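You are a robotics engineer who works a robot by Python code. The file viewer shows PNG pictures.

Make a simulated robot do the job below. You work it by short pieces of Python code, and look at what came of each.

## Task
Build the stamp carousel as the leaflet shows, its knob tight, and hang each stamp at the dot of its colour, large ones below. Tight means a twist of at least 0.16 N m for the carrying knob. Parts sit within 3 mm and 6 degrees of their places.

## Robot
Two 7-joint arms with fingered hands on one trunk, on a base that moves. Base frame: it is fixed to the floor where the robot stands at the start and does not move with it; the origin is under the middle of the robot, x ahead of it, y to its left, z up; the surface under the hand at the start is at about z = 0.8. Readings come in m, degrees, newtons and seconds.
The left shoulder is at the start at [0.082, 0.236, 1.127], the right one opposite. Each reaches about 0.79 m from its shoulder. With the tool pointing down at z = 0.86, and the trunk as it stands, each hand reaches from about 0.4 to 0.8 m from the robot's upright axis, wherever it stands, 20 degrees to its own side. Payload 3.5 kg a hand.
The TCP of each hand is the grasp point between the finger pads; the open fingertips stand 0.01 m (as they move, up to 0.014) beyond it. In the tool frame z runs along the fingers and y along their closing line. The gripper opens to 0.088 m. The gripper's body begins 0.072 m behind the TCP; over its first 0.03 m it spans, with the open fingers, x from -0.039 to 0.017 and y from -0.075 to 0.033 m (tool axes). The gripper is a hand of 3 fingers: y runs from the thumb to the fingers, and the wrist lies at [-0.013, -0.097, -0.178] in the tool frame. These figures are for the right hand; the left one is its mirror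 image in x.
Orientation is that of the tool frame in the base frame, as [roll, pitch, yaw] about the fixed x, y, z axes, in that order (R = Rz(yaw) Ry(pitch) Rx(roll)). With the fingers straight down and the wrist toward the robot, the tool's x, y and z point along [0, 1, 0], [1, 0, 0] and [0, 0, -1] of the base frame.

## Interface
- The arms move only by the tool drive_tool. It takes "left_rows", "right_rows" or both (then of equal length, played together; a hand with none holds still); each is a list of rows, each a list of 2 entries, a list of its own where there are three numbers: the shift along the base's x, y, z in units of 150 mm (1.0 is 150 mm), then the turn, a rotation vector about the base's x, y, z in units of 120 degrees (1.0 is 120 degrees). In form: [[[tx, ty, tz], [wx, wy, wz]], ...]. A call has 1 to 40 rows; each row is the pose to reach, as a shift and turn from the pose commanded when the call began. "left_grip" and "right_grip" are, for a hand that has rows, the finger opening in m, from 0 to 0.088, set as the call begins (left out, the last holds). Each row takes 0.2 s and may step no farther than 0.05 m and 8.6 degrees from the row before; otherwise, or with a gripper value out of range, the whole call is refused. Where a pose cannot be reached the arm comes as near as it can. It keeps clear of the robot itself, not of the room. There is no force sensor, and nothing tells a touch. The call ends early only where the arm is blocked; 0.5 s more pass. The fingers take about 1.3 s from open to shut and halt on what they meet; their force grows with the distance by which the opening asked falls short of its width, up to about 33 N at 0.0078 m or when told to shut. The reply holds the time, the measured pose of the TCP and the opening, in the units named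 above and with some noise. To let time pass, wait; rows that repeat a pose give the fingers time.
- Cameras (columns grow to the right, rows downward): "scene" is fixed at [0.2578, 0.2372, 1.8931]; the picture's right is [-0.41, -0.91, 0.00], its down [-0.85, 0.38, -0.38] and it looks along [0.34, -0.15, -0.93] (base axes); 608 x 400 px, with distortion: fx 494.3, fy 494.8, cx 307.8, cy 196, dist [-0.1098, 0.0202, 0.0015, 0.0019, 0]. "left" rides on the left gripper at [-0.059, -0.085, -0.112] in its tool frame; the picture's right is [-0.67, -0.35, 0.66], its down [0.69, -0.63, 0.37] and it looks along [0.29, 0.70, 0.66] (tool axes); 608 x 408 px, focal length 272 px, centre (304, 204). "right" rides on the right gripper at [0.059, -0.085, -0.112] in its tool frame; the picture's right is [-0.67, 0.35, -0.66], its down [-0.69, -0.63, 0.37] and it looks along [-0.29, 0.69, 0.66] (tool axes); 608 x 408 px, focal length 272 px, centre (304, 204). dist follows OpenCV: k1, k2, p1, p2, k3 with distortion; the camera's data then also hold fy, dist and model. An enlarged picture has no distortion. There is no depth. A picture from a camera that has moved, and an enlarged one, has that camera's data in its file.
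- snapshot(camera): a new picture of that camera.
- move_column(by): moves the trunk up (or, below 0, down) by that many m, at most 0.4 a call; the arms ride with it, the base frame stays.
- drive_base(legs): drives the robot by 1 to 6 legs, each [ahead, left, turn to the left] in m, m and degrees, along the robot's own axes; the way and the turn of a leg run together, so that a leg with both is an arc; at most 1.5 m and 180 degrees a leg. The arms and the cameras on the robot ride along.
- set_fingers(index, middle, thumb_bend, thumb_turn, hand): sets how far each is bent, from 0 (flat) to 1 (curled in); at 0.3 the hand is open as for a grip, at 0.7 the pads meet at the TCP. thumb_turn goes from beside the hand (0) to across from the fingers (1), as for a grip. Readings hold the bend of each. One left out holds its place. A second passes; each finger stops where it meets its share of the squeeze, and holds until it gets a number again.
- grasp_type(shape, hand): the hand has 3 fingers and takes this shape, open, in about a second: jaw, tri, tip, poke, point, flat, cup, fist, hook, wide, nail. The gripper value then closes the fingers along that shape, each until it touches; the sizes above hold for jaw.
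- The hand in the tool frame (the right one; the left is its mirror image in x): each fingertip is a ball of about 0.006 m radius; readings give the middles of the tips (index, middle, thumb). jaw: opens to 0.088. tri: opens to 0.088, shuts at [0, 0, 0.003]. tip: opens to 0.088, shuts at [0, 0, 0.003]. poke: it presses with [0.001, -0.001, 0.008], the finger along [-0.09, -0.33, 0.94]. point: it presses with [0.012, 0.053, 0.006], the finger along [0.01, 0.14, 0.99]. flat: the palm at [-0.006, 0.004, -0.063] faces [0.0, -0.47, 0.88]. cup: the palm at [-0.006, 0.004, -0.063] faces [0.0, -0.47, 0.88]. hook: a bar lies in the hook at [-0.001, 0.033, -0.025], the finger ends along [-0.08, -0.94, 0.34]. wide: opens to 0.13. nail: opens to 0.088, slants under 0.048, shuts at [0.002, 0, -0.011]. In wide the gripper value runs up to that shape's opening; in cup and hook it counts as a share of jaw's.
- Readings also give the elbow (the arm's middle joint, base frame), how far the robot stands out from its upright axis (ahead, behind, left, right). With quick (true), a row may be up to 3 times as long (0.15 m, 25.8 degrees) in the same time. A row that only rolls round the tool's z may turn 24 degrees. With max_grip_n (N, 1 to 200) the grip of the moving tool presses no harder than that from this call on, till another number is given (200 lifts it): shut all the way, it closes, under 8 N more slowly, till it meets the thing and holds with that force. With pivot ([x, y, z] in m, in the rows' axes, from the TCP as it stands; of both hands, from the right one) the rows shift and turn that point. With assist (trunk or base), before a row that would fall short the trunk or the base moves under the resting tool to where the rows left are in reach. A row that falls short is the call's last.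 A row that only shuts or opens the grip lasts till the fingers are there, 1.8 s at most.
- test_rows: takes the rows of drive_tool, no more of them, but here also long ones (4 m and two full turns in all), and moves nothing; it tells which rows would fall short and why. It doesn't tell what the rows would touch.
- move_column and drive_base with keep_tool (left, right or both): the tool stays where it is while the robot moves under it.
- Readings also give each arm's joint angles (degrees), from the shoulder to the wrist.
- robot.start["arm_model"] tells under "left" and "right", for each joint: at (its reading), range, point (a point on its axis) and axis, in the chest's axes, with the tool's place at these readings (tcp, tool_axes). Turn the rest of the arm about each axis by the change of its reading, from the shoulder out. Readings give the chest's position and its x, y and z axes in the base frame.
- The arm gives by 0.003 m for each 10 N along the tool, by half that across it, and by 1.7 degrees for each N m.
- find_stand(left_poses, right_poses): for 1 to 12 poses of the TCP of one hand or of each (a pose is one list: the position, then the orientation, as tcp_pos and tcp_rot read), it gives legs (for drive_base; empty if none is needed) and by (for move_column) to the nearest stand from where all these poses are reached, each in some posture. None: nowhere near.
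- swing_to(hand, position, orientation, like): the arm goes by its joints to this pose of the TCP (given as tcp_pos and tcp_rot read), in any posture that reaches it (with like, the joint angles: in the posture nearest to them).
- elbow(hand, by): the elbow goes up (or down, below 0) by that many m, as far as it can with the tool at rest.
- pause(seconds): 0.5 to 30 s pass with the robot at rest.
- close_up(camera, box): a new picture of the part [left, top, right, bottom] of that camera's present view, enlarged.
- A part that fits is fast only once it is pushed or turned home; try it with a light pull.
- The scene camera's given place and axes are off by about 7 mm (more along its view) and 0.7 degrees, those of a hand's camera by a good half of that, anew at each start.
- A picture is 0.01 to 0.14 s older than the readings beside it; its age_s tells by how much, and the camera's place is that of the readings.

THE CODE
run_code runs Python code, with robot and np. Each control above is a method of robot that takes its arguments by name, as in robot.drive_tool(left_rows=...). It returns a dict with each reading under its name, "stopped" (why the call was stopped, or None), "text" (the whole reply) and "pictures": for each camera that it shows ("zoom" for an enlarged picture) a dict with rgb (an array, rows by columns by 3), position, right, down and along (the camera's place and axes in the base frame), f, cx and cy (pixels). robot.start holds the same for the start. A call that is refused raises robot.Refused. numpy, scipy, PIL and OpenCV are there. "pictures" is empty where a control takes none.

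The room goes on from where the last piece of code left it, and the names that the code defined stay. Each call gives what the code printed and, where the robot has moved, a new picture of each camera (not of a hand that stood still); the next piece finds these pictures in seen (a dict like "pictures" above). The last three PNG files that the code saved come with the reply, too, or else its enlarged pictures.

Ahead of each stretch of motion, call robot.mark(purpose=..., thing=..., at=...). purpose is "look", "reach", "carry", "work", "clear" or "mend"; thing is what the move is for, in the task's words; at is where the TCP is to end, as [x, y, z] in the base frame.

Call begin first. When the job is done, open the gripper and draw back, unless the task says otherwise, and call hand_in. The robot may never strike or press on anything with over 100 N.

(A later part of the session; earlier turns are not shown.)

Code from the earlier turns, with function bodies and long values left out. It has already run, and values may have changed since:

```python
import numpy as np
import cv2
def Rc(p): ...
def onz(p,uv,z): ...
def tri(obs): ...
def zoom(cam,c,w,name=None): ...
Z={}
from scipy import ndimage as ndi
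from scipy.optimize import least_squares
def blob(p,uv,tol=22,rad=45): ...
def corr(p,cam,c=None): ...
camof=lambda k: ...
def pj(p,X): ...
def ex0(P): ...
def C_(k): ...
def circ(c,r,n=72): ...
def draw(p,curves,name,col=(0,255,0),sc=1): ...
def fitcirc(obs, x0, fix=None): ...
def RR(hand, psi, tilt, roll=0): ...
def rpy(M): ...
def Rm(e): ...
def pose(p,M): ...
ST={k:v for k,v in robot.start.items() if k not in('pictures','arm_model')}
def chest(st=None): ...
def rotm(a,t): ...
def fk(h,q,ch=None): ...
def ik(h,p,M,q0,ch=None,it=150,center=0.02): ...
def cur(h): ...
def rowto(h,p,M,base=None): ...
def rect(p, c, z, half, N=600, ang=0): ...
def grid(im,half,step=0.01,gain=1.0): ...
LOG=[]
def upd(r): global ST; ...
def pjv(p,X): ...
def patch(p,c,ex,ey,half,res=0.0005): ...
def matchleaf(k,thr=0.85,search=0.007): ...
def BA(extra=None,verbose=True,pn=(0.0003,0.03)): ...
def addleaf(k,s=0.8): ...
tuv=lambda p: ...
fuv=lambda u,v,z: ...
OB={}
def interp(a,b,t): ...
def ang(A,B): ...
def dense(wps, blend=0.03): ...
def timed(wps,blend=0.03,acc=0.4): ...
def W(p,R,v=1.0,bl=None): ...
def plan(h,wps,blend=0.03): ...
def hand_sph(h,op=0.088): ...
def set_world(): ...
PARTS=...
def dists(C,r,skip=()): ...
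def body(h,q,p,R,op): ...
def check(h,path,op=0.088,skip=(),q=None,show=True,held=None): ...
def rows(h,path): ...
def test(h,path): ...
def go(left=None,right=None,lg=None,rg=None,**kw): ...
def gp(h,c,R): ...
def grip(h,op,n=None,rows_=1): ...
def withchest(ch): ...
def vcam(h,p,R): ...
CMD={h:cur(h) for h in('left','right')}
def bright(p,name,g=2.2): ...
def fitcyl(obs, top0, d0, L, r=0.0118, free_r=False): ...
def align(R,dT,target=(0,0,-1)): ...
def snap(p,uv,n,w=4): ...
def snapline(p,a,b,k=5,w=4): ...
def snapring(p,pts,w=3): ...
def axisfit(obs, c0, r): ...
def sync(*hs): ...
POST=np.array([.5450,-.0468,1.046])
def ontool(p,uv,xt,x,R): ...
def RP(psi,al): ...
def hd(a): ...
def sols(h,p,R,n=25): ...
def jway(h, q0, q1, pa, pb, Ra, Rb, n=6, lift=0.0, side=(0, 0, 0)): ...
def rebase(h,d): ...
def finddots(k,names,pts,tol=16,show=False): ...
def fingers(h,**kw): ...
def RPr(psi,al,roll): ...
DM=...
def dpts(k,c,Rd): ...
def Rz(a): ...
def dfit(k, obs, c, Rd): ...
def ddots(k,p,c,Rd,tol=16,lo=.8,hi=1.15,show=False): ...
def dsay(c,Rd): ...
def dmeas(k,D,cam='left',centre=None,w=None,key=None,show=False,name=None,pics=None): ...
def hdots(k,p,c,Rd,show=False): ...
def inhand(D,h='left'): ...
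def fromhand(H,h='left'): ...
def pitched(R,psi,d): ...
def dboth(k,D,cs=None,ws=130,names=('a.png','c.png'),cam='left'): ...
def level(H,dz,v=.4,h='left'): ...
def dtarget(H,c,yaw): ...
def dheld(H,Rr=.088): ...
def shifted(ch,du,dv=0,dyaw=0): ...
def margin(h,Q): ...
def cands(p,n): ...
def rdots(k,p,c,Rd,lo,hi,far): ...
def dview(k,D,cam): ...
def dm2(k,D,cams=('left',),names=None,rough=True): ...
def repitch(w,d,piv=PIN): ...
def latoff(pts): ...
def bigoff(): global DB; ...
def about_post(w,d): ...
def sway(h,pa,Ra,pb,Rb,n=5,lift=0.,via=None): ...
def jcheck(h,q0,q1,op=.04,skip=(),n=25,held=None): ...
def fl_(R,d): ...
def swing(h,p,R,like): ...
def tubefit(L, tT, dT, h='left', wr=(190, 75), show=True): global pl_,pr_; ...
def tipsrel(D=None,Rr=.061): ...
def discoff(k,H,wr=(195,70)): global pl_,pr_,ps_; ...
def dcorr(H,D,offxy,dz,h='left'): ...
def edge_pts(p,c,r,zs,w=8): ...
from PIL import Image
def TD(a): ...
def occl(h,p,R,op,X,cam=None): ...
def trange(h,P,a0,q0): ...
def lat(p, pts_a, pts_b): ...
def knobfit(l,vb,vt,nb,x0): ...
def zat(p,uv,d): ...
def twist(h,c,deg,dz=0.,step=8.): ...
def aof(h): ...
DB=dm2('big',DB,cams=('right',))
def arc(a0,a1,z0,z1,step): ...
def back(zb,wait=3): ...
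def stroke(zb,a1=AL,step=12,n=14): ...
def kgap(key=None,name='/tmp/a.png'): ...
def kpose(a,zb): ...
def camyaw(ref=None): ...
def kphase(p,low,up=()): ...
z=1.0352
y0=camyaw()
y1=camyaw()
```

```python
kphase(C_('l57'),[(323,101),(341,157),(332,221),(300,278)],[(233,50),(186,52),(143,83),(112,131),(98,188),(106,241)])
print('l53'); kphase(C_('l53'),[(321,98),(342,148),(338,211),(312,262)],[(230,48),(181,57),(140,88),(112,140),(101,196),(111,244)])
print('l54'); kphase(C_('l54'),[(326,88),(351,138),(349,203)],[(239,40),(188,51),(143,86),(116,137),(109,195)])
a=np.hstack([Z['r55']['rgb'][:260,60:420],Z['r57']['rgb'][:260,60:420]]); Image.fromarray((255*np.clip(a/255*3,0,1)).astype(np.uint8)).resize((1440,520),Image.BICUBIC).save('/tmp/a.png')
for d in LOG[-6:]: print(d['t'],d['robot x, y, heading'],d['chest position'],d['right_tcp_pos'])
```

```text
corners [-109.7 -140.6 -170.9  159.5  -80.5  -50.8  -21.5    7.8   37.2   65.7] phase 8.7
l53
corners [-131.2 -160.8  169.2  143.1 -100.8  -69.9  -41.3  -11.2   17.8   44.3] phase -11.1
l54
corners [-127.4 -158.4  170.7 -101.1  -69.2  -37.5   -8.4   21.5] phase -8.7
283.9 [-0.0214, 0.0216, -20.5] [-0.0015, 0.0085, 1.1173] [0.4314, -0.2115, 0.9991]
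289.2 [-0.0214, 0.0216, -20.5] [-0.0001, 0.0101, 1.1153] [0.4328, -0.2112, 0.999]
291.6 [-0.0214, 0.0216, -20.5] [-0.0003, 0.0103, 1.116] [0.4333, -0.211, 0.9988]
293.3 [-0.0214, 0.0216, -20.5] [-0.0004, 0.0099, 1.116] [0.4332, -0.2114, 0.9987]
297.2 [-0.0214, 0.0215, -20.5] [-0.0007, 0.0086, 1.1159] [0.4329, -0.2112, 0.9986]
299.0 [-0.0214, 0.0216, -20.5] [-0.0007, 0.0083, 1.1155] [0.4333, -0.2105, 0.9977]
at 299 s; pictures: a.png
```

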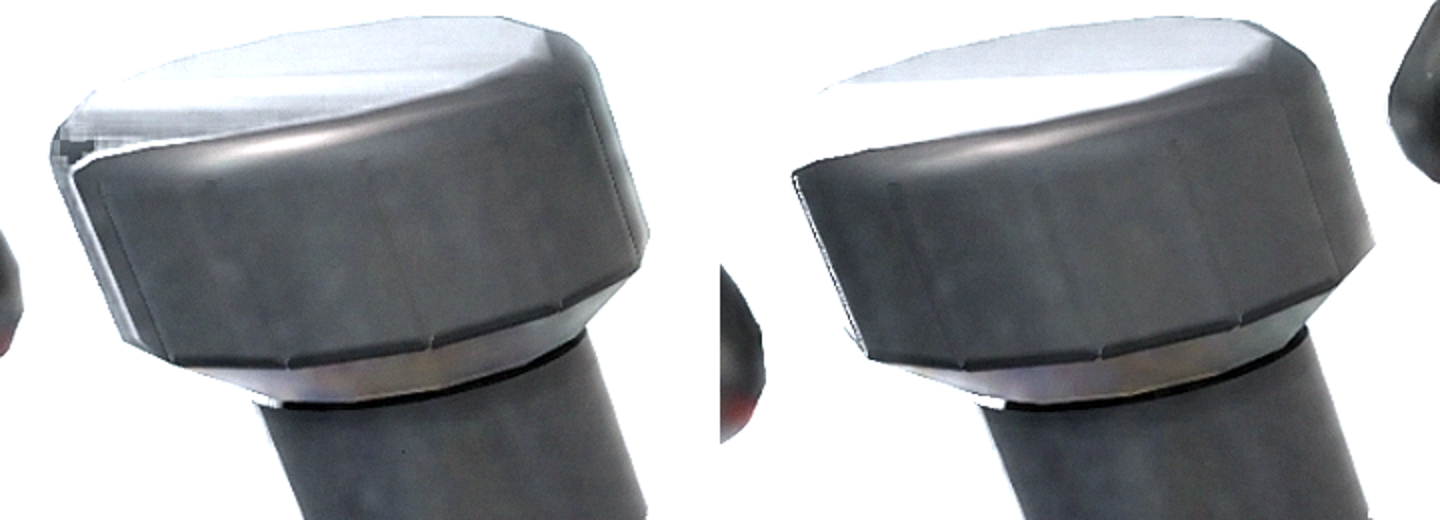

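```python
def rcam():
    p=zoom('right',(330,60),150); return cv2.cvtColor(p['rgb'],cv2.COLOR_RGB2GRAY).astype(np.float32)
def rsh(a,b): return np.round(np.degrees(np.array(cv2.phaseCorrelate(a,b,cv2.createHanningWindow(a.shape[::-1],cv2.CV_32F))[0])/(272*608/150)),3)
g0=rcam()
go(left=arc(aof('left'),-8,z,z,9)); camyaw(); print(rsh(g0,rcam()))
go(left=[CMD['left']]*4,lg=0.0,max_grip_n=200); camyaw(); print(rsh(g0,rcam()),ST['left_fingertips'])
p0,R0=CMD['left']; pv=p0+R0@[-.002,.005,0]
go(left=twist('left',pv,-12,0,4)); camyaw(); print(rsh(g0,rcam()),ST['left_fingertips'])
kgap('r58'); Z['l58']=zoom('left',(335,262),150); bright(Z['l58'],'/tmp/b.png',2.0)
```

```text
left t 300.2 at [ 0.5459 -0.0451  1.0592] err mm [-0.4 -0.1 -0.7] deg [-0.19 -0.17  0.1 ] open 0.0472 q [121.6, 62.9, -93.7, 107.0, -128.1, 88.1, -119.6]
['purple', 'blue', 'yellow'] hand yaw vs command 0.212 shift mm [-1.14 -0.9   0.44] res 0.11 reading [-0.19 -0.17  0.1 ]
[ 0.021 -0.002]
left t 302.3 at [ 0.5459 -0.0446  1.0591] err mm [-0.4  0.4 -0.8] deg [-0.09 -0.18  0.1 ] open 0.0223 q [121.6, 62.9, -93.7, 107.0, -128.1, 88.1, -119.7]
['purple', 'blue', 'yellow'] hand yaw vs command 0.121 shift mm [-1.06 -0.56  0.24] res 0.04 reading [-0.09 -0.18  0.1 ]
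[ 0.014 -0.004] [[-0.0066, 0.0174, 0.0028], [0.0083, 0.0149, 0.0037], [0.0002, -0.0211, 0.0016]]
left t 303.3 at [ 0.547  -0.0433  1.0584] err mm [ 0.   0.8 -1.5] deg [ 0.04 -0.01  0.5 ] open 0.0204 q [119.1, 66.1, -91.4, 107.5, -123.9, 80.3, -129.7]
['purple', 'blue', 'yellow'] hand yaw vs command 0.355 shift mm [-0.8   0.52  0.38] res 0.1 reading [ 0.04 -0.01  0.5 ]
[ 0.08  -0.007] [[-0.005, 0.0173, 0.0033], [0.0102, 0.0125, 0.0018], [-0.0048, -0.0206, 0.0018]]
knob [1.0342 1.034  1.033  1.0329] collar [1.0336 1.033  1.0307 1.0319] gap mm 1.25
at 303 s; pictures: scene, left, a.png, b.png
```

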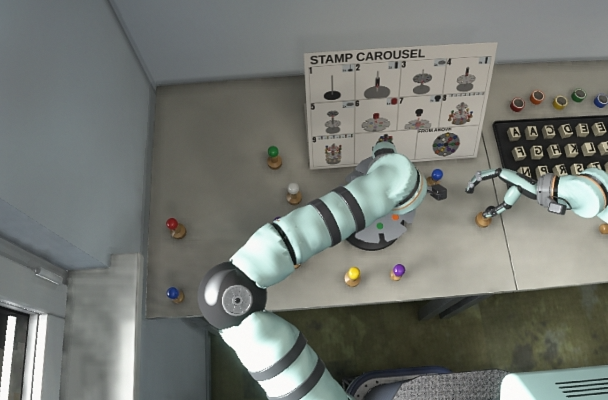

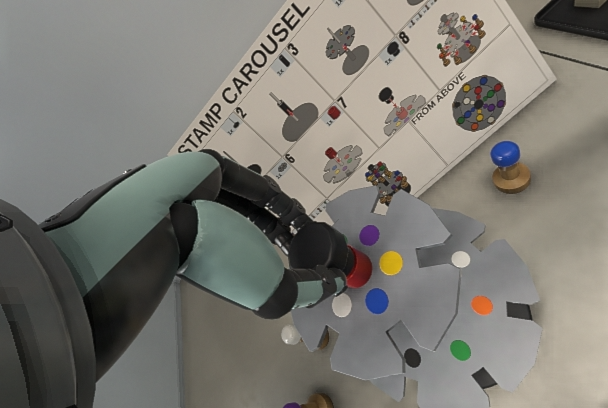

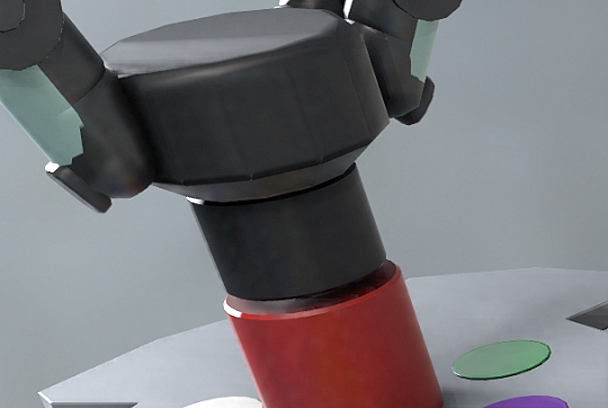

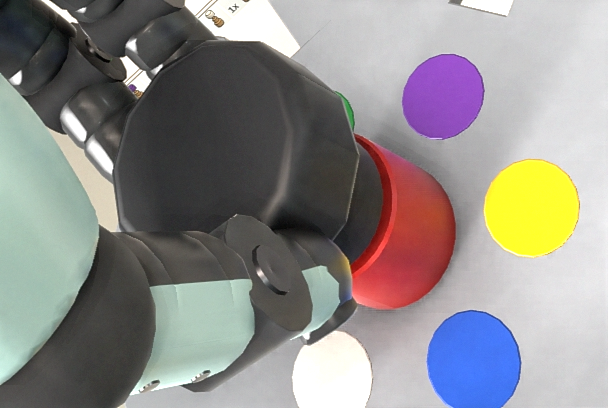

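```python
p0,R0=CMD['left']; pv=p0+R0@[-.003,.005,0]
go(left=twist('left',pv,-10,0,5)); y0=camyaw(); print(rsh(g0,rcam()),ST['left_fingertips'])
Z['l59']=zoom('left',(335,262),150); bright(Z['l59'],'/tmp/c.png',2.0)
r=go(left=[CMD['left']]*3,lg=.05)
y1=camyaw(); print(rsh(g0,rcam()),'torque about',(y0-y1)/1.7)
kgap('r60'); Z['l60']=zoom('left',(335,262),150); bright(Z['l60'],'/tmp/b.png',2.0)
```

```text
left t 304.4 at [ 0.5468 -0.0437  1.0595] err mm [-1.  -0.2 -0.4] deg [0.17 0.02 0.7 ] open 0.0203 q [116.8, 68.2, -89.4, 106.9, -118.9, 74.0, -139.6]
['purple', 'blue', 'yellow'] hand yaw vs command 0.438 shift mm [-0.9   0.6   0.14] res 0.18 reading [0.17 0.02 0.7 ]
[0.075 0.002] [[-0.003, 0.018, 0.0027], [0.0101, 0.0121, 0.0019], [-0.0078, -0.021, 0.0019]]
left t 306.2 at [ 0.5468 -0.0446  1.0596] err mm [-1.  -1.1 -0.3] deg [ 0.22  0.11 -0.01] open 0.0496 q [116.7, 68.3, -89.3, 106.8, -118.5, 73.7, -140.3]
['purple', 'blue', 'yellow'] hand yaw vs command -0.199 shift mm [-0.98 -0.08  0.48] res 0.21 reading [ 0.22  0.11 -0.01]
[ 0.027 -0.011] torque about 0.3744301854665411
knob [1.0342 1.0339 1.033  1.0329] collar [1.0331 1.0331 1.0312 1.0306] gap mm 1.49
at 306 s; pictures: scene, left, c.png, a.png, b.png
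```

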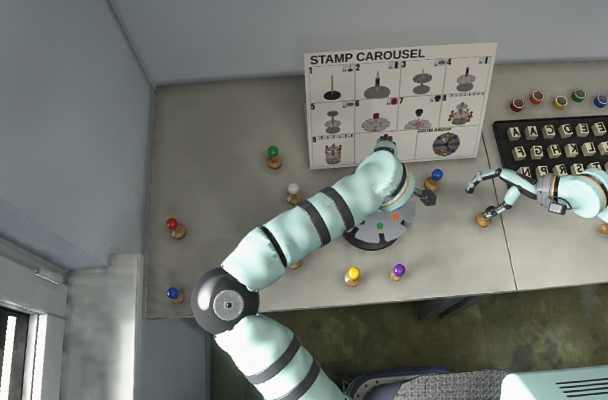

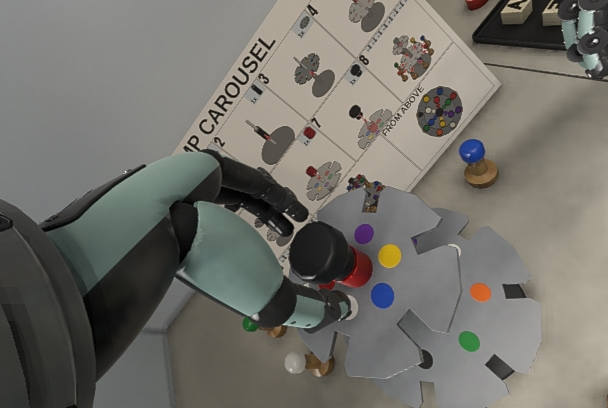

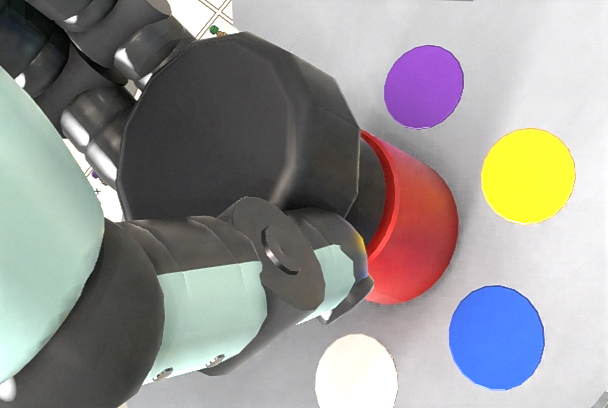

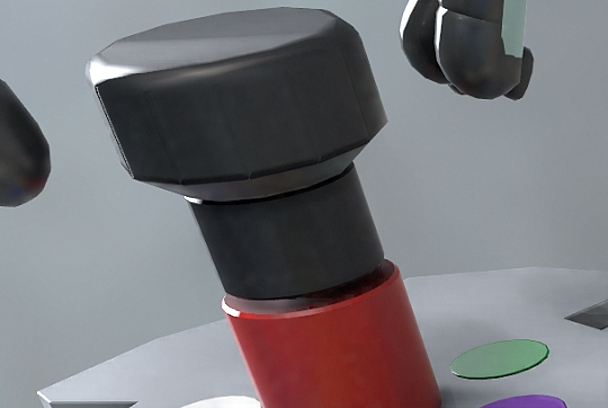

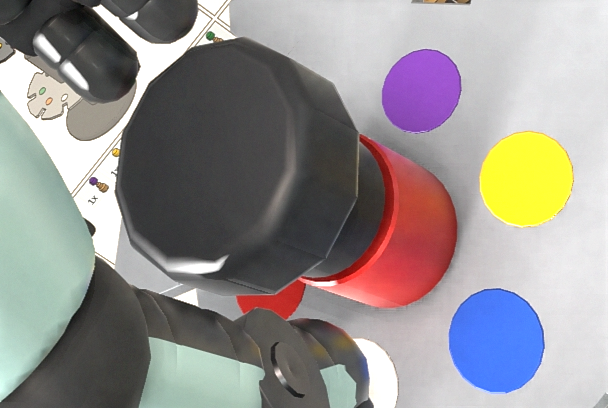

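```python
PARTS['knob']=(POST[0],POST[1],1.035,1.066,.017); set_world()
Z['r_yL']=zoom('right',(110,285),110); bright(Z['r_yL'],'/tmp/a.png',1.2)
Z['r_pS']=zoom('right',(146,339),110); bright(Z['r_pS'],'/tmp/b.png',1.2)
Z['r_oL']=zoom('right',(90,205),150); bright(Z['r_oL'],'/tmp/c.png',1.1)
```

```text
at 306 s; pictures: a.png, b.png, c.png
```

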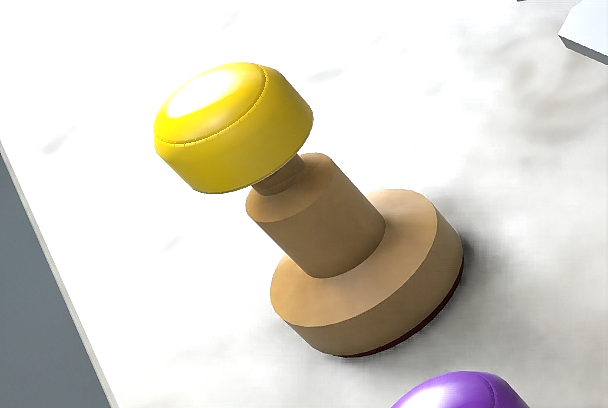

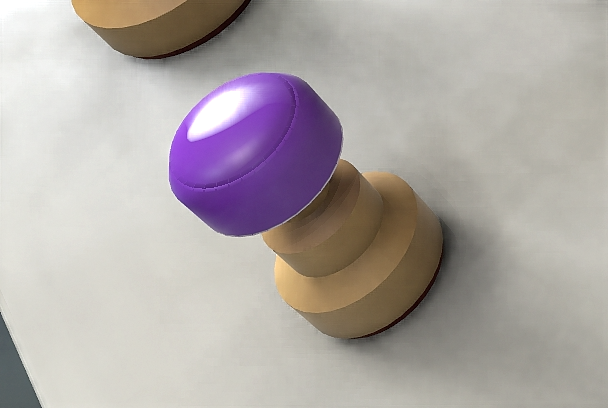

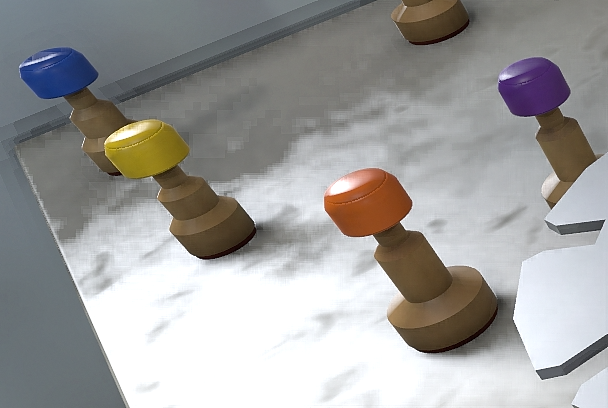

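```python
def rings(p,foot,R_,c0,zf=.802):
    c=fitcirc([(p,foot)],[c0[0],c0[1],zf,.017],fix=[2])[0]; print('foot',c)
    for n,(pts,h0,r0) in R_.items():
        x,e=fitcirc([(p,pts)],[c[0],c[1],.8+h0,r0],fix=[0,1]); print(n,'h %.4f r %.4f'%(x[2]-.8,x[3]),np.abs(e).max())
p=C_('r_yL')
rings(p,snapring(p,[(322,351),(345,356),(380,348),(420,322),(450,288),(463,258)],2),dict(
 foottop=([(271,285),(275,310),(300,325),(330,322),(370,302),(410,268),(432,235),(436,210),(425,195),(405,189)],.015,.0175),
 bodybot=([(300,268),(320,278),(345,272),(372,250),(385,225)],.02,.009),
 bodytop=([(246,205),(255,219),(275,222),(300,208),(323,187),(333,165),(322,154)],.042,.009),
 neckbot=([(262,193),(272,195),(290,186),(303,168)],.047,.0045),
 headbot=([(192,188),(215,194),(245,187),(280,165),(305,138),(313,115)],.057,.012),
 headtop=([(157,140),(175,144),(205,136),(240,115),(262,90),(266,72)],.072,.01)),OB['yellowL'])
p=C_('r_pS')
rings(p,snapring(p,[(325,333),(350,338),(385,327),(420,298),(440,262),(443,235)],2),dict(
 foottop=([(275,270),(280,297),(305,312),(340,306),(380,280),(408,245),(416,205),(405,182),(385,172)],.015,.013),
 bodybot=([(298,272),(318,277),(345,266),(372,238),(382,208)],.02,.009),
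 bodytop=([(263,238),(278,253),(305,250),(335,230),(356,200),(359,175)],.032,.009),
 headbot=([(212,229),(240,236),(275,226),(310,200),(335,168),(343,135)],.047,.012),
 headtop=([(178,180),(200,188),(235,181),(270,155),(292,120),(294,90)],.062,.01)),OB['purpleS'])
```

```text
foot [0.4316 0.0587 0.802  0.018 ]
foottop h 0.0163 r 0.0178 0.84
bodybot h 0.0208 r 0.0091 0.22
bodytop h 0.0436 r 0.0088 0.62
neckbot h 0.0469 r 0.0044 0.2
headbot h 0.0597 r 0.0125 0.36
headtop h 0.0752 r 0.0110 0.35
foot [ 0.3992 -0.0359  0.802   0.0134]
foottop h 0.0156 r 0.0134 0.27
bodybot h 0.0207 r 0.0089 0.19
bodytop h 0.0315 r 0.0090 0.21
headbot h 0.0476 r 0.0125 0.22
headtop h 0.0621 r 0.0105 0.26
at 306 s; pictures: none, as the robot has not moved
```

```python
def prof(k,head=True):
    d=0 if k=='L' else -.012; rf=.018 if k=='L' else .0134
    P=[(0,.002),(rf,.002),(rf,.016),(.009,.0208),(.009,.0436+d),(.0044,.047+d),(.0044,.0597+d)]
    return np.array(P+([(.0125,.0597+d),(.0123,.064+d),(.0108,.0745+d),(.007,.0772+d),(0,.078+d)] if head else [(0,.0597+d)]))
_SD={}
def sdf(k,head):
    if (k,head) not in _SD:
        P=prof(k,head); poly=np.r_[P,P[::-1][1:-1]*[-1,1]]; rr,hh=np.meshgrid(np.arange(0,.06,.0002),np.arange(-.05,.13,.0002),indexing='ij'); X=np.stack([rr,hh],-1); D=np.full(rr.shape,9.)
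        for a,b in zip(P[:-1],P[1:]):
            t=np.clip((X-a)@(b-a)/((b-a)@(b-a)),0,1); D=np.minimum(D,np.linalg.norm(X-a-t[...,None]*(b-a),axis=-1))
        m=np.zeros(rr.shape,np.uint8); cv2.fillPoly(m,[np.round(np.c_[(poly[:,1]+.05)/.0002,poly[:,0]/.0002]*16).astype(np.int32)],1,shift=4); _SD[k,head]=np.where(m>0,-D,D)
    return _SD[k,head]
def rays(p,uv):
    uv=np.array(uv,float); n=np.c_[(uv[:,0]-p['cx'])/p['f'],(uv[:,1]-p['cy'])/p.get('fy',p['f']),np.ones(len(uv))]@Rc(p); return np.array(p['position'],float),n/np.linalg.norm(n,axis=1)[:,None]
def raysd(o,V,b,u,k,head):
    t0=V@(b+u*.035-o); T=t0[:,None]+np.arange(-.05,.05,.0005); X=o-b+V[:,None]*T[...,None]; h=X@u; r=np.sqrt(np.maximum((X**2).sum(-1)-h**2,0))
    return ndi.map_coordinates(sdf(k,head),[r/.0002,(h+.05)/.0002],order=1,mode='nearest').min(1)
def scurves(b,u,k):
    e1=np.cross(u,[1,0,0]); e1/=np.linalg.norm(e1); e2=np.cross(u,e1); a=np.linspace(0,2*np.pi,40,endpoint=False)
    return [b+u*h+r*(np.outer(np.cos(a),e1)+np.outer(np.sin(a),e2)) for r,h in prof(k)[[1,2,4,7,9]]]
def smask(p,b,u,k,part=slice(0,5)):
    m=np.zeros(p['rgb'].shape[:2],np.uint8); C=[pjv(p,c) for c in scurves(b,u,k)][part]
    for a,c in zip(C[:-1],C[1:]): cv2.fillConvexPoly(m,cv2.convexHull(np.r_[a,c].astype(np.int32)),1)
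    return m
def sedges(p,b,u,name,pad=.008):
    k=name[-1]; im=cv2.GaussianBlur(p['rgb'],(3,3),0); H,S_,V_=[a.astype(int) for a in cv2.split(cv2.cvtColor(im,cv2.COLOR_RGB2HSV))]
    wood=(H>=8)&(H<=22)&(S_>75)&(V_>45); col=name[:-1]; hm=np.zeros_like(wood)
    if col in HC:
        dh=np.abs((H-HC[col]+90)%180-90); hm=(dh<9)&(S_>110)&(V_>45)
    px=p['f']/np.linalg.norm(b+u*.03-p['position']); near=ndi.distance_transform_edt(smask(p,b,u,k)==0)<pad*px
    m=(wood|hm)&near; m=ndi.binary_fill_holes(ndi.binary_opening(m,iterations=1)); lab,n=ndi.label(m); sz=np.bincount(lab.ravel()); m=(sz[lab]>(px*.004)**2)&m
    g=ndi.gaussian_filter(m.astype(float),1.5); gy,gx=np.gradient(g); pts=[]
    for c in cv2.findContours(m.astype(np.uint8),cv2.RETR_EXTERNAL,cv2.CHAIN_APPROX_NONE)[0]:
        for x,y in c[::max(1,int(px*.0008)),0]:
            n_=-np.array([gx[y,x],gy[y,x]]); n_/=np.linalg.norm(n_)+1e-9; xo,yo=np.round([x,y]+4*n_).astype(int)
            if not(3<xo<m.shape[1]-3 and 3<yo<m.shape[0]-3) or not near[yo,xo]: continue
            hand=(V_[yo,xo]<DARK and not(S_[yo,xo]>90 and (H[yo,xo]<12 or H[yo,xo]>170))) or (60<H[yo,xo]<95 and S_[yo,xo]>25)
            if not hand: pts.append([x+.5+.5*n_[0],y+.5+.5*n_[1]])
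    return np.array(pts).reshape(-1,2)
HC=dict(red=0,orange=9,yellow=26,green=65,blue=112,purple=138); DARK=85
def sfit(ps,name,b,u=(0,0,1),free=False,pad=.008,draw_=None,prior=None):
    k=name[-1]; b=np.array(b,float); u=np.array(u,float); head=name[:-1] in HC
    for it,fs in enumerate((1.5,.5,.25)):
        E=[sedges(p,b,u,name,pad if it==0 else .004) for p in ps]; O=[rays(p,e) for p,e in zip(ps,E) if len(e)]
        if sum(map(len,E))<15: print(name,'too few edge points'); return b,u
        e1=np.cross(u,[1,0,0]); e1/=np.linalg.norm(e1); e2=np.cross(u,e1)
        def un(x):
            if not free: return b+[x[0],x[1],0],u
            u2=u+x[3]*e1+x[4]*e2; u2/=np.linalg.norm(u2); return b+x[:3]+(u-u2)*.04,u2
        def res(x):
            bb,uu=un(x); r=np.concatenate([raysd(o,V,bb,uu,k,head) for o,V in O])*1000
            return r if prior is None else np.r_[r,np.tile((bb+uu*HG[k]-prior)*1000*.15,3)]
        s=least_squares(res,np.zeros(5 if free else 2),x_scale=([.001]*3+[.03]*2)[:5 if free else 2],loss='cauchy',f_scale=fs,diff_step=None,max_nfev=30); b,u=un(s.x)
    print(name,'foot',np.round(b,4),'up',np.round(u,3),'n',len(s.fun),'inl %.2f'%np.mean(np.abs(s.fun)<.4))
    if draw_:
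        for p,e,nm in zip(ps,E,draw_):
            q=dict(p); q['rgb']=(255*np.clip(p['rgb']/255*1.3,0,1)).astype(np.uint8)
            for a in e: cv2.circle(q['rgb'],(int(a[0]),int(a[1])),1,(255,0,255),-1)
            draw(q,scurves(b,u,k),nm)
    return b,u
HG={'L':.0675,'S':.0555}
for n in OB:
    if n[-1] in 'LS': OB[n][2]=.80
sfit([C_('r_yL')],'yellowL',OB['yellowL'],draw_=['/tmp/a.png']); sfit([C_('r_yL')],'yellowL',OB['yellowL'],free=True)
sfit([C_('r_pS')],'purpleS',OB['purpleS'],draw_=['/tmp/b.png']); sfit([C_('r_pS')],'purpleS',OB['purpleS'],free=True)
S=corr(robot.snapshot(camera='scene')['pictures']['scene'],'scene')
def sview(cam,b,u=(0,0,1),k='L',pad=1.6):
    full=corr(robot.snapshot(camera=cam)['pictures'][cam],cam); uv=pjv(full,np.concatenate(scurves(np.array(b),np.array(u,float),k))); lo,hi=uv.min(0),uv.max(0)
    return corr(zoom(cam,(lo+hi)/2,min(500,max(102,(hi[0]-lo[0])*pad,(hi[1]-lo[1])*1.5*pad))),cam)
for n in ['greenL','whiteL','purpleL','redL','yellowL','blueL','blackL','blueS','purpleS']:
    print(np.round(OB[n],4),end=' '); sfit([sview('scene',OB[n],k=n[-1])],n,OB[n],draw_=['/tmp/c.png'] if n=='whiteL' else None)
```

```text
yellowL foot [0.4317 0.058  0.8   ] up [0. 0. 1.] n 441 inl 0.66
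yellowL foot [0.4327 0.0629 0.7952] up [0.008 0.017 1.   ] n 441 inl 0.73
purpleS foot [ 0.3991 -0.0366  0.8   ] up [0. 0. 1.] n 258 inl 0.54
purpleS foot [ 0.3998 -0.0331  0.7957] up [0.003 0.004 1.   ] n 258 inl 0.62
[0.7701 0.1045 0.8   ] greenL foot [0.7711 0.1038 0.8   ] up [0. 0. 1.] n 114 inl 0.68
[0.6629 0.0995 0.8   ] whiteL foot [0.6554 0.0951 0.8   ] up [0. 0. 1.] n 56 inl 0.09
[0.6014 0.159  0.8   ] purpleL too few edge points
[0.6975 0.3825 0.8   ] redL foot [0.6994 0.3813 0.8   ] up [0. 0. 1.] n 24 inl 1.00
[0.4313 0.0588 0.8   ] yellowL foot [0.4314 0.0566 0.8   ] up [0. 0. 1.] n 169 inl 0.63
[ 0.5594 -0.2198  0.8   ] blueL foot [ 0.5593 -0.2212  0.8   ] up [0. 0. 1.] n 226 inl 0.58
[ 0.4287 -0.2877  0.8   ] blackL foot [ 0.4286 -0.2893  0.8   ] up [0. 0. 1.] n 205 inl 0.87
[0.5512 0.4335 0.8   ] blueS foot [0.5458 0.431  0.8   ] up [0. 0. 1.] n 18 inl 0.17
[ 0.3972 -0.0355  0.8   ] purpleS foot [ 0.3987 -0.0371  0.8   ] up [0. 0. 1.] n 198 inl 0.56
at 306 s; pictures: a.png, b.png, c.png
```

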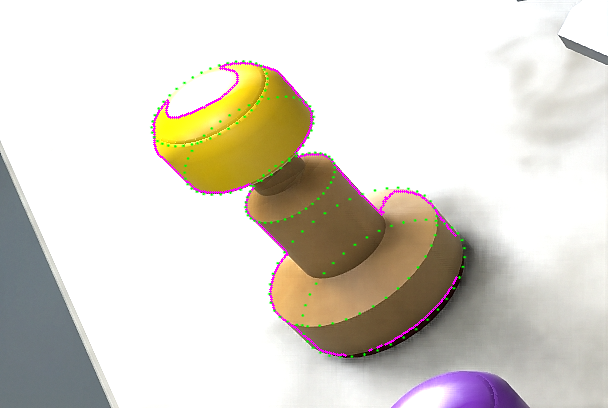

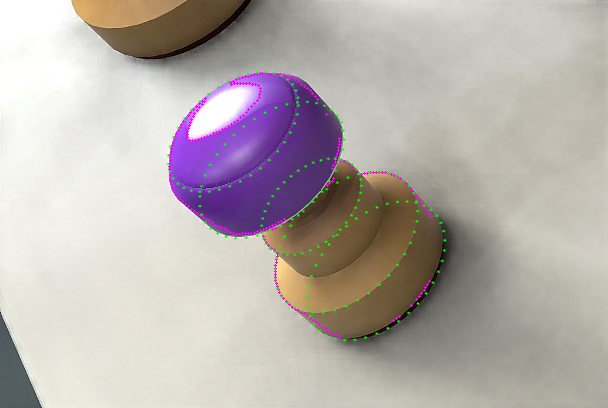

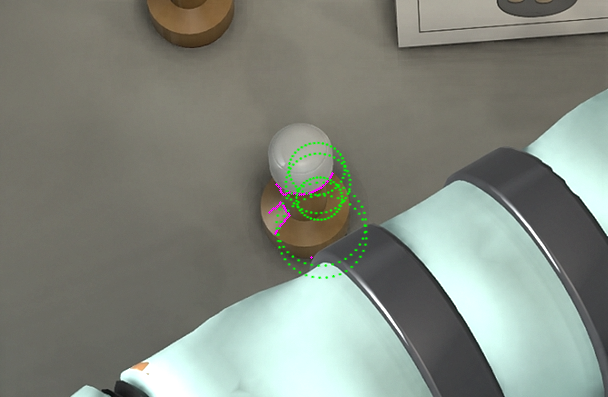

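```python
def sedges(p,b,u,name,pad=.008):
    k=name[-1]; im=cv2.GaussianBlur(p['rgb'],(3,3),0); H,S_,V_=[a.astype(int) for a in cv2.split(cv2.cvtColor(im,cv2.COLOR_RGB2HSV))]
    col=name[:-1]; px=p['f']/np.linalg.norm(b+u*.03-p['position']); dt=ndi.distance_transform_edt(smask(p,b,u,k)==0); near=dt<pad*px
    wood=(H>=8)&(H<=22)&(S_>70)&(V_>25)&near; hm=np.zeros_like(wood)
    if col in HC:
        dh=np.abs((H-HC[col]+90)%180-90); hm=ndi.binary_opening((dh<(9 if col not in('orange','red','yellow') else 5))&(S_>(110 if col!='orange' else 170))&(V_>35)&(ndi.distance_transform_edt(smask(p,b,u,k,slice(3,5))==0)<pad*px),iterations=1)
    m=ndi.binary_fill_holes(ndi.binary_opening(wood|hm,iterations=1)); lab,n=ndi.label(m); sz=np.bincount(lab.ravel()); m=(sz[lab]>(px*.004)**2)&m
    dark=.5*np.percentile(V_[(dt>.003*px)&(dt<.012*px)],70)
    g=ndi.gaussian_filter(m.astype(float),1.5); gy,gx=np.gradient(g); pts=[]
    for c in cv2.findContours(m.astype(np.uint8),cv2.RETR_EXTERNAL,cv2.CHAIN_APPROX_NONE)[0]:
        for x,y in c[::max(1,int(px*.0008)),0]:
            n_=-np.array([gx[y,x],gy[y,x]]); n_/=np.linalg.norm(n_)+1e-9; xo,yo=np.round([x,y]+4*n_).astype(int)
            if not(3<xo<m.shape[1]-3 and 3<yo<m.shape[0]-3) or not near[yo,xo]: continue
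            hand=(V_[yo,xo]<dark and not(S_[yo,xo]>90 and (H[yo,xo]<12 or H[yo,xo]>170))) or (60<H[yo,xo]<95 and S_[yo,xo]>25)
            if not hand: pts.append([x+.5+1.0*n_[0],y+.5+1.0*n_[1]])
    return np.array(pts).reshape(-1,2)
sfit([C_('r_yL')],'yellowL',OB['yellowL']); sfit([C_('r_yL')],'yellowL',OB['yellowL'],free=True)
for n in ['greenL','whiteL','redL','yellowL','blueL','blackL','blueS','purpleS']:
    print(np.round(OB[n],4),end=' '); sfit([sview('scene',OB[n],k=n[-1])],n,OB[n],draw_=['/tmp/c.png'] if n=='whiteL' else None)
for n in ['orangeL','yellowS','purpleL']: print(np.round(OB[n],4),end=' '); sfit([C_('r_oL')],n,OB[n])
def seedq(h,p,R):
    best=None
    for q0 in([75,55,-70,105,-125,55,-120],[100,35,-100,100,-135,70,-60],[60,65,-50,110,-90,45,-150]):
        q,e,ea,P=ik(h,p,R,q0,it=100,center=.01)
        if e<.001 and ea<.3 and q[5]>8:
            m=margin(h,q[None]).min()
            if best is None or m>best[0]: best=(m,q)
    return best
def scan(h,c,tilt,psis):
    o=[]
    for psi in psis:
        R=RR(h,psi,tilt); b=seedq(h,gp(h,c,R),R); o.append('  .' if b is None else '%3d'%b[0])
    return ' '.join(o)
for h,psis,names in(('left',range(-140,61,20),['yellowL','orangeL','purpleL','whiteL','greenL','redL','yellowS','blueS','purpleS']),('right',range(-20,141,20),['blueL','blackL','purpleS','yellowL'])):
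    print(h,'psi     ',' '.join('%3d'%a for a in psis))
    for n in names: print('%-12s'%n,scan(h,OB[n]+[0,0,HG[n[-1]]],68,psis))
    for nm,r_,z_ in(('big',.074,.912),('small',.045,1.025)):
        print('%-12s'%nm,' '.join(scan(h,np.r_[POST[:2],z_]-hd(a)*r_,68,[a]) for a in psis))
```

```text
yellowL foot [0.4316 0.058  0.8   ] up [0. 0. 1.] n 419 inl 0.75
yellowL foot [0.4321 0.0603 0.7977] up [0.005 0.007 1.   ] n 419 inl 0.75
[0.7701 0.1045 0.8   ] greenL foot [0.7715 0.1037 0.8   ] up [0. 0. 1.] n 385 inl 0.57
[0.6629 0.0995 0.8   ] whiteL foot [0.666  0.0975 0.8   ] up [0. 0. 1.] n 297 inl 0.43
[0.6975 0.3825 0.8   ] redL foot [0.6998 0.3815 0.8   ] up [0. 0. 1.] n 365 inl 0.71
[0.4313 0.0588 0.8   ] yellowL foot [0.4313 0.0564 0.8   ] up [0. 0. 1.] n 182 inl 0.47
[ 0.5594 -0.2198  0.8   ] blueL foot [ 0.5595 -0.2214  0.8   ] up [0. 0. 1.] n 386 inl 0.64
[ 0.4287 -0.2877  0.8   ] blackL foot [ 0.4286 -0.2891  0.8   ] up [0. 0. 1.] n 237 inl 0.77
[0.5512 0.4335 0.8   ] blueS foot [0.5537 0.4328 0.8   ] up [0. 0. 1.] n 402 inl 0.50
[ 0.3972 -0.0355  0.8   ] purpleS foot [ 0.3987 -0.037   0.8   ] up [0. 0. 1.] n 198 inl 0.45
[0.5213 0.1622 0.8   ] orangeL foot [0.5238 0.1627 0.8   ] up [0. 0. 1.] n 446 inl 0.59
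[0.5204 0.3172 0.8   ] yellowS foot [0.527  0.3187 0.8   ] up [0. 0. 1.] n 368 inl 0.62
[0.6014 0.159  0.8   ] purpleL foot [0.6032 0.1604 0.8   ] up [0. 0. 1.] n 373 inl 0.45
left psi      -140 -120 -100 -80 -60 -40 -20   0  20  40  60
yellowL       16   7   .   .   .   6  14  23  33  39  40
orangeL        .   8  19   4   .   1  11  24  30  33  37
purpleL        .   .  37  15   4   6  16  26  31  32  31
whiteL         .   .  45  22  13  17  27  31  31  23   .
greenL         .   .   .  49  36  33  34   .   .   .   .
redL           .   .   .   2  49  28  23  26  33  35   .
yellowS        .   .   .   8   .   .   .   5  18  29  37
blueS          .   .   .   .  16   7  10  10  16  26  34
purpleS       14   1   .   .  10  18  28  35  38  41  43
big            .  33  23   6   8  20  32  34  33  27   .
small          .  28  27  21  21  27  37  33  28  15   .
right psi      -20   0  20  40  60  80 100 120 140
blueL         26  33  31  24  25  45   .   .   .
blackL        30  26  13   3   6  28  11   .   .
purpleS       15  19  25  24  10   1  12  38   .
yellowL        .   1  10  17  24  17  21  41   .
big            7  22  34  28  23  35  21   .   .
small          6  25  37  38  39  50  20   .   .
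at 306 s; pictures: c.png
```

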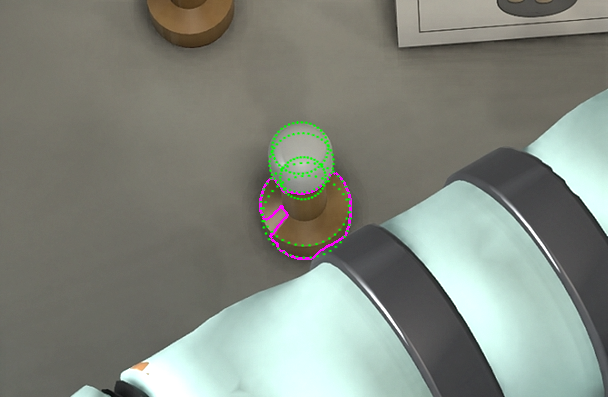

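```python
for n,xy in dict(greenL=(.7715,.1037),whiteL=(.666,.0975),redL=(.6998,.3815),yellowL=(.4314,.057),blueL=(.5595,-.2214),blackL=(.4286,-.2891),blueS=(.5537,.4328),purpleS=(.3988,-.0369),orangeL=(.5238,.162),yellowS=(.524,.318),purpleL=(.6032,.1597)).items(): OB[n]=np.r_[xy,.80]
DK={'L':'big','S':'small'}; DT={'L':.902,'S':1.0145}; RIM={'L':.089,'S':.061}; RH={'L':.0735,'S':.045}; HB={'L':.0597,'S':.0476}
D={'L':(np.r_[POST[:2],.902],Rz(-106.9)),'S':(np.r_[POST[:2],1.0145],Rz(-77.5))}; HUNG=[]
def yawof(k): return np.degrees(np.arctan2(D[k][1][1,0],D[k][1][0,0]))
def slotaz(n): k=n[-1]; c=DM[DK[k]]['cols']; return (yawof(k)+c.index(n[:-1])*360/len(c))%360
def world():
    for n in HUNG: OB[n]=np.r_[POST[:2],DT[n[-1]]-HB[n[-1]]]+hd(slotaz(n))*RH[n[-1]]
    set_world()
def heldsph(k,bT,uT):
    return np.array([bT+uT*h for h in((.01,.032,.068) if k=='L' else(.01,.024,.056))]),np.array([.0195 if k=='L' else .0155,.01,.0125])
def pickpose(h,n,psi,tilt):
    R=RR(h,psi,tilt); return gp(h,OB[n]+[0,0,HG[n[-1]]+.001],R),R
def pickwps(h,n,psi,tilt,back=.05):
    p,R=pickpose(h,n,psi,tilt); return [W(p-R[:,2]*back,R,1,.025),W(p,R,.45)]
def tst(h,path):
    s=int(np.ceil(len(path)/40)); t=robot.test_rows(**{h+'_rows':rows(h,path[::-1][::s][::-1])})['text'].split('\n')[0]; print('  ',t[:260]); return t.startswith('every')
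world()
p0,R0=CMD['left']
for psi,tilt in((-125,68),(-115,55),(-125,55),(-135,60)):
    pk,Rk=pickpose('left','yellowL',psi,tilt)
    wp=[W(p0+[0,0,.035],R0,.6,.02),W(p0+[-.09,.08,.02],interp((p0,R0),(p0,Rk),.5)[1],1,.05)]+pickwps('left','yellowL',psi,tilt,.07)
    az=slotaz('yellowL'); Rh=RR('left',-115,tilt); c=np.r_[POST[:2],.915]
    wp2=[W(pk+[0,0,.045],Rk,.6,.02),W(gp('left',c+hd(az)*.106,Rh),Rh,1,.001),W(gp('left',c+hd(az)*.0735,Rh),Rh,.3)]
    pL=plan('left',wp+wp2); print(psi,tilt); check('left',pL,.045,skip=('yellowL','knob')); tst('left',pL)
```

```text
-125 68
left rows 18 ikerr 0.0000 0.0 q end [  92.   80.  -92.  110. -116.   35. -124.] max step 11.0
  q min [  83.   68.  -94.  105. -136.   31. -144.] max [ 120.  100.  -85.  137. -108.   75. -112.]
  clear [('big', (0.002, 16, 1)), ('post', (0.025, 0, 2)), ('small', (0.026, 17, 11)), ('collar', (0.03, 0, 0)), ('sl1', (0.051, 17, 0))]
   every row is in reach
-115 55
left rows 18 ikerr 0.0000 0.0 q end [  92.   82.  -98.  106.  -87.   18. -137.] max step 25.0
  q min [  72.   68.  -98.  105. -148.   17. -153.] max [119. 105. -83. 137. -75.  75. -86.]
  clear [('big', (0.001, 17, 1)), ('post', (0.025, 0, 2)), ('collar', (0.03, 0, 0)), ('small', (0.043, 17, 9)), ('sl1', (0.051, 17, 0))]
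   every row is in reach
-125 55
left rows 18 ikerr 0.0000 0.0 q end [  89.   82.  -94.  106.  -89.   20. -137.] max step 18.0
  q min [  80.   68.  -96.  105. -117.   12. -159.] max [ 119.  103.  -82.  132.  -76.   75. -124.]
  clear [('big', (0.001, 17, 1)), ('post', (0.025, 0, 2)), ('collar', (0.03, 0, 0)), ('small', (0.043, 17, 9)), ('sl1', (0.051, 17, 0))]
   every row is in reach
-135 60
left rows 18 ikerr 0.0000 0.0 q end [  63.   78.  -57.  107. -112.   43. -138.] max step 42.0
  q min [  47.   68.  -89.  105. -117.   33. -171.] max [ 119.  100.  -48.  129.  -79.   75. -138.]
  clear [('big', (0.001, 12, 1)), ('post', (0.025, 0, 2)), ('collar', (0.03, 0, 0)), ('small', (0.037, 17, 9)), ('sl1', (0.051, 17, 0))]
   every row is in reach
at 306 s; pictures: scene
```

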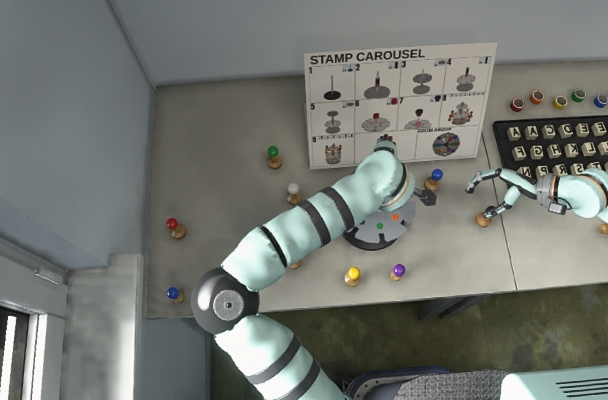

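```python
def reach(h,n,psi,tilt,via,back=.06,op=.044,minclr=.008,do=True,skip=()):
    path=plan(h,list(via)+pickwps(h,n,psi,tilt,back)); Q,e,b=check(h,path,op,skip=(n,)+tuple(skip))
    ok=tst(h,path) and b[0][1][0]>=minclr
    if ok and do:
        robot.mark(purpose='reach',thing=nm(n),at=list(map(float,path[-1][0]))); go(**{h:path,h[0]+'g':op},max_grip_n=10); return look(h,n)
    print('not moved'); return None
def nm(n): return ('large ' if n[-1]=='L' else 'small ')+n[:-1]+' stamp'
def look(h,n):
    b,u=sfit([sview(h,OB[n],k=n[-1],pad=1.4)],n,OB[n],draw_=['/tmp/a.png']); x,R=cur(h); t=(b+[0,0,HG[n[-1]]+.001]-x)@R; print('head in tool',np.round(t*1000,1)); return t
p0,R0=CMD['left']; pk,Rk=pickpose('left','yellowL',-125,68)
t=reach('left','yellowL',-125,68,[W(p0+[0,0,.033],R0,.6,.015),W(p0+[-.09,.08,.02],interp((p0,R0),(p0,Rk),.5)[1],1,.05)],back=.07,minclr=.004)
```

```text
left rows 12 ikerr 0.0000 0.0 q end [  79.   91.  -91.  135. -143.   32. -107.] max step 10.0
  q min [  79.   68.  -94.  105. -143.   31. -144.] max [ 119.  100.  -84.  136. -108.   75. -107.]
  clear [('knob', (0.004, 0, 2)), ('post', (0.024, 0, 2)), ('big', (0.028, 11, 3)), ('collar', (0.029, 0, 0)), ('small', (0.04, 5, 0))]
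   every row is in reach
left t 309.0 at [0.4302 0.0572 0.8711] err mm [-1.   0.4 -0.7] deg [-0.11  0.19  0.06] open 0.0441 q [77.5, 91.0, -90.2, 135.5, -144.7, 32.8, -106.5]
yellowL foot [0.431  0.0565 0.8   ] up [0. 0. 1.] n 263 inl 0.70
head in tool [0.9 1.  2.5]
at 309 s; pictures: scene, left, a.png
```

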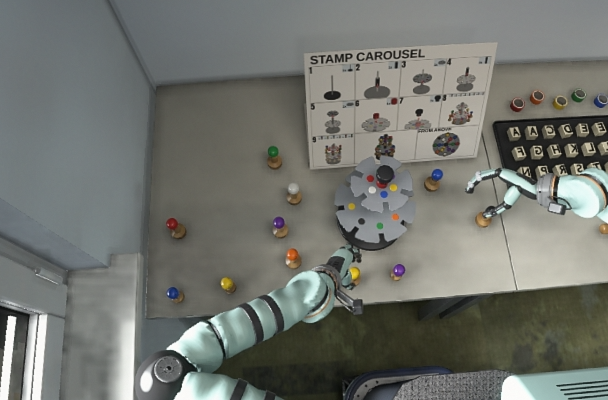

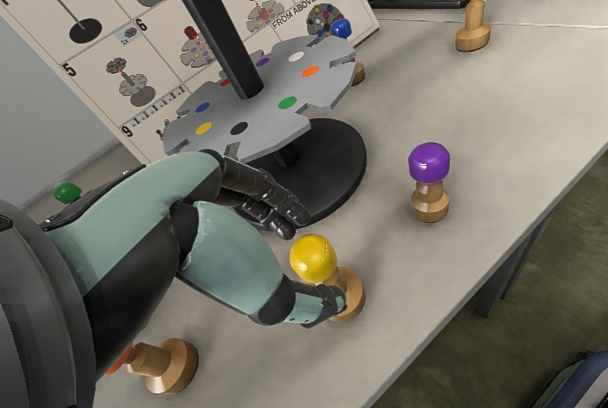

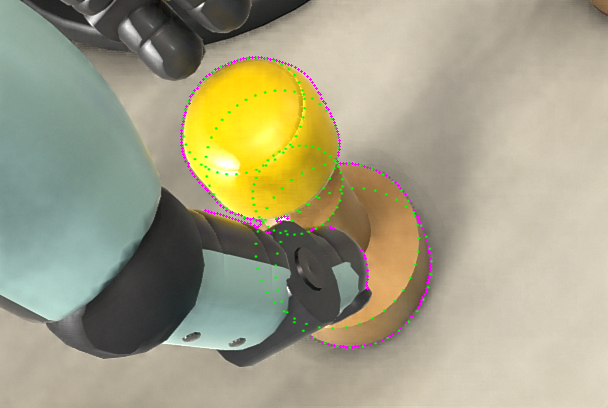

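```python
HELD={}
def inh(h,n,b=None,u=None,name='/tmp/a.png',cams=None):
    k=n[-1]; x,R=cur(h)
    if b is None: b=x+R@HELD[h][0]; u=R@HELD[h][1]
    ps=[sview(c,b,u,k,1.4) for c in cams or(h,)]
    b,u=sfit(ps,n,b,u,free=True,pad=.012,draw_=[name,'/tmp/c.png'],prior=b+np.array(u)*HG[k]); HELD[h]=((b-x)@R,u@R)
    print('  head in tool mm',np.round((b+u*HG[k]-x)@R*1000,1),'lean %.1f'%np.degrees(np.arccos(u[2]))); return b,u
grip('left',0.0,10)
b,u=inh('left','yellowL',OB['yellowL'],np.array([0,0,1.]))
```

```text
left t 310.5 at [0.4303 0.0573 0.8713] err mm [-0.9  0.5 -0.5] deg [-0.03  0.13  0.06] open 0.0195 q [77.5, 91.0, -90.2, 135.5, -144.6, 32.9, -106.5]
[[-0.0041, 0.0148, 0.0026], [0.0083, 0.0143, 0.0025], [-0.0004, -0.018, 0.0023]] [0.63, 0.63, 0.6, 1.0]
yellowL foot [0.4297 0.0567 0.8015] up [0.002 0.007 1.   ] n 244 inl 0.68
  head in tool mm [ 0.5 -0.3  2.3] lean 0.4
at 310 s; pictures: scene, left, a.png
```

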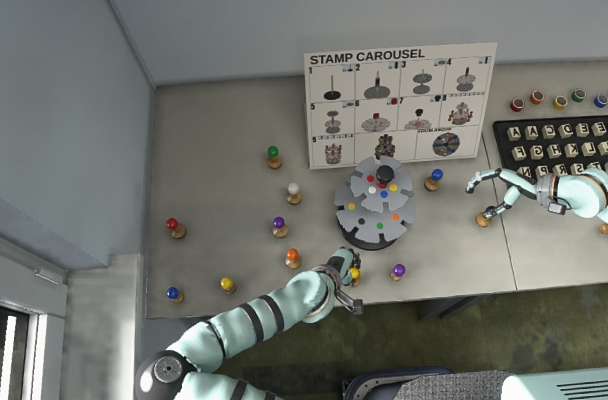

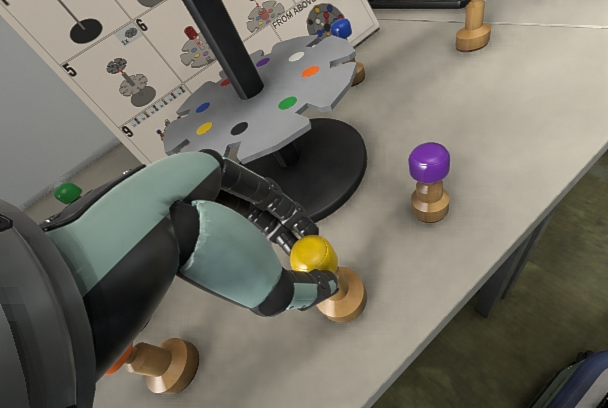

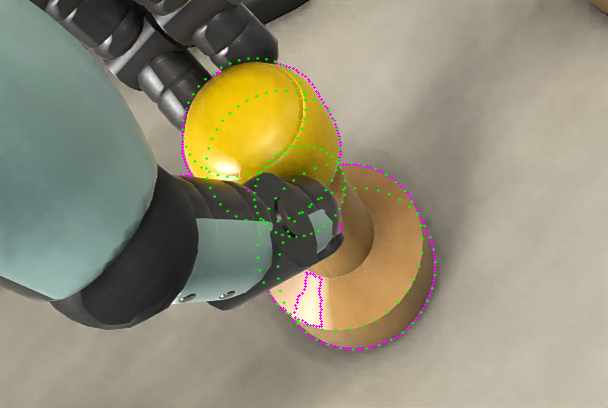

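```python
BIAS={'left':np.zeros(3),'right':np.zeros(3)}
def inh(h,n,b=None,u=None,name='/tmp/a.png',ontable=False):
    k=n[-1]; x,R=cur(h)
    if b is None: b=x+R@(HELD[h][0]+BIAS[h]); u=R@HELD[h][1]
    p=sview(h,b,u,k,1.4); b,u=sfit([p],n,b,u,free=True,pad=.012,draw_=[name],prior=b+np.array(u)*HG[k])
    if ontable:
        v=b+u*.045-p['position']; BIAS[h]=(v*(b[2]-.80)/v[2])@R
    b=b-R@BIAS[h]; HELD[h]=((b-x)@R,u@R)
    print('  head in tool mm',np.round((b+u*HG[k]-x)@R*1000,1),'lean %.1f'%np.degrees(np.arccos(u[2])),'bias',np.round(BIAS[h]*1000,1)); return b,u
inh('left','yellowL',OB['yellowL'],np.array([0,0,1.]),ontable=True)
def spose(h,k,xy,zt,R):
    # TCP pose that puts the held stamp upright with the underside of its head at (xy, zt)
    bT,uT=HELD[h]; R=align(R,uT,(0,0,1)); return np.r_[xy[:2],zt]-R@(bT+uT*HB[k]),R
def carry(h,n,psi,tilt,via,do=True,minclr=.004,skip=()):
    k=n[-1]; az=slotaz(n); R=RR(h,psi,tilt); zt=DT[k]+.0043
    ph,Rh=spose(h,k,POST[:2]+hd(az)[:2]*(RIM[k]+.017),zt,R)
    path=plan(h,via(ph,Rh,hd(az))+[W(ph,Rh,.6)]); Q,e,b=check(h,path,.02,skip=(n,'table')+tuple(skip),held=heldsph(k,*HELD[h]))
    pi,Ri=spose(h,k,POST[:2]+hd(az)[:2]*RH[k],zt,R); check(h,[(pi,Ri)],.044,skip=(n,DK[k]),q=Q[-1])
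    if tst(h,path+[(pi,Ri)]) and b[0][1][0]>=minclr and do:
        robot.mark(purpose='carry',thing=nm(n),at=list(map(float,pi))); go(**{h:path}); return True
    print('not moved')
p0,R0=CMD['left']
carry('left','yellowL',-112,68,lambda ph,Rh,e:[W(p0+[0,0,.03],R0,.5,.015),W(p0+[.04,0.012,.05],R0,1,.03),W(ph+e*.008+[-.02,0,0.002],Rh,1,.02)],minclr=.003)
Z['l61']=zoom('left',(320,240),260); bright(Z['l61'],'/tmp/b.png',1.4)
b,u=inh('left','yellowL')
```

```text
yellowL foot [0.4297 0.0567 0.8014] up [0.002 0.006 1.   ] n 243 inl 0.69
  head in tool mm [1.1 0.5 3.6] lean 0.4 bias [-0.6 -0.8 -1.2]
left rows 7 ikerr 0.0000 0.0 q end [  90.   84.  -91.  110. -115.   35. -125.] max step 15.0
  q min [  79.   84.  -92.  110. -142.   31. -126.] max [  90.   95.  -90.  136. -115.   35. -108.]
  clear [('big', (0.008, 6, 28)), ('base', (0.028, 6, 26)), ('small', (0.053, 3, 9)), ('orangeL', (0.066, 3, 26)), ('purpleS_f', (0.066, 0, 26))]
left rows 1 ikerr 0.0000 0.0 q end [  91.   80.  -91.  111. -122.   38. -117.] max step 0
  q min [  91.   80.  -91.  111. -122.   38. -117.] max [  91.   80.  -91.  111. -122.   38. -117.]
  clear [('small', (0.026, 0, 11)), ('sl1', (0.052, 0, 0)), ('post', (0.059, 0, 0)), ('sl2', (0.066, 0, 0)), ('collar', (0.073, 0, 9))]
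   every row is in reach
left t 312.3 at [0.5764 0.0548 0.9165] err mm [ 0.9 -0.3 -1.4] deg [ 0.09 -0.17 -0.24] open 0.0182 q [90.0, 83.9, -91.9, 110.4, -116.0, 34.9, -124.2]
yellowL foot [0.5744 0.052  0.8467] up [0.018 0.033 0.999] n 241 inl 0.67
  head in tool mm [0.7 0.3 3.7] lean 2.1 bias [-0.6 -0.8 -1.2]
at 312 s; pictures: scene, left, b.png, a.png
```

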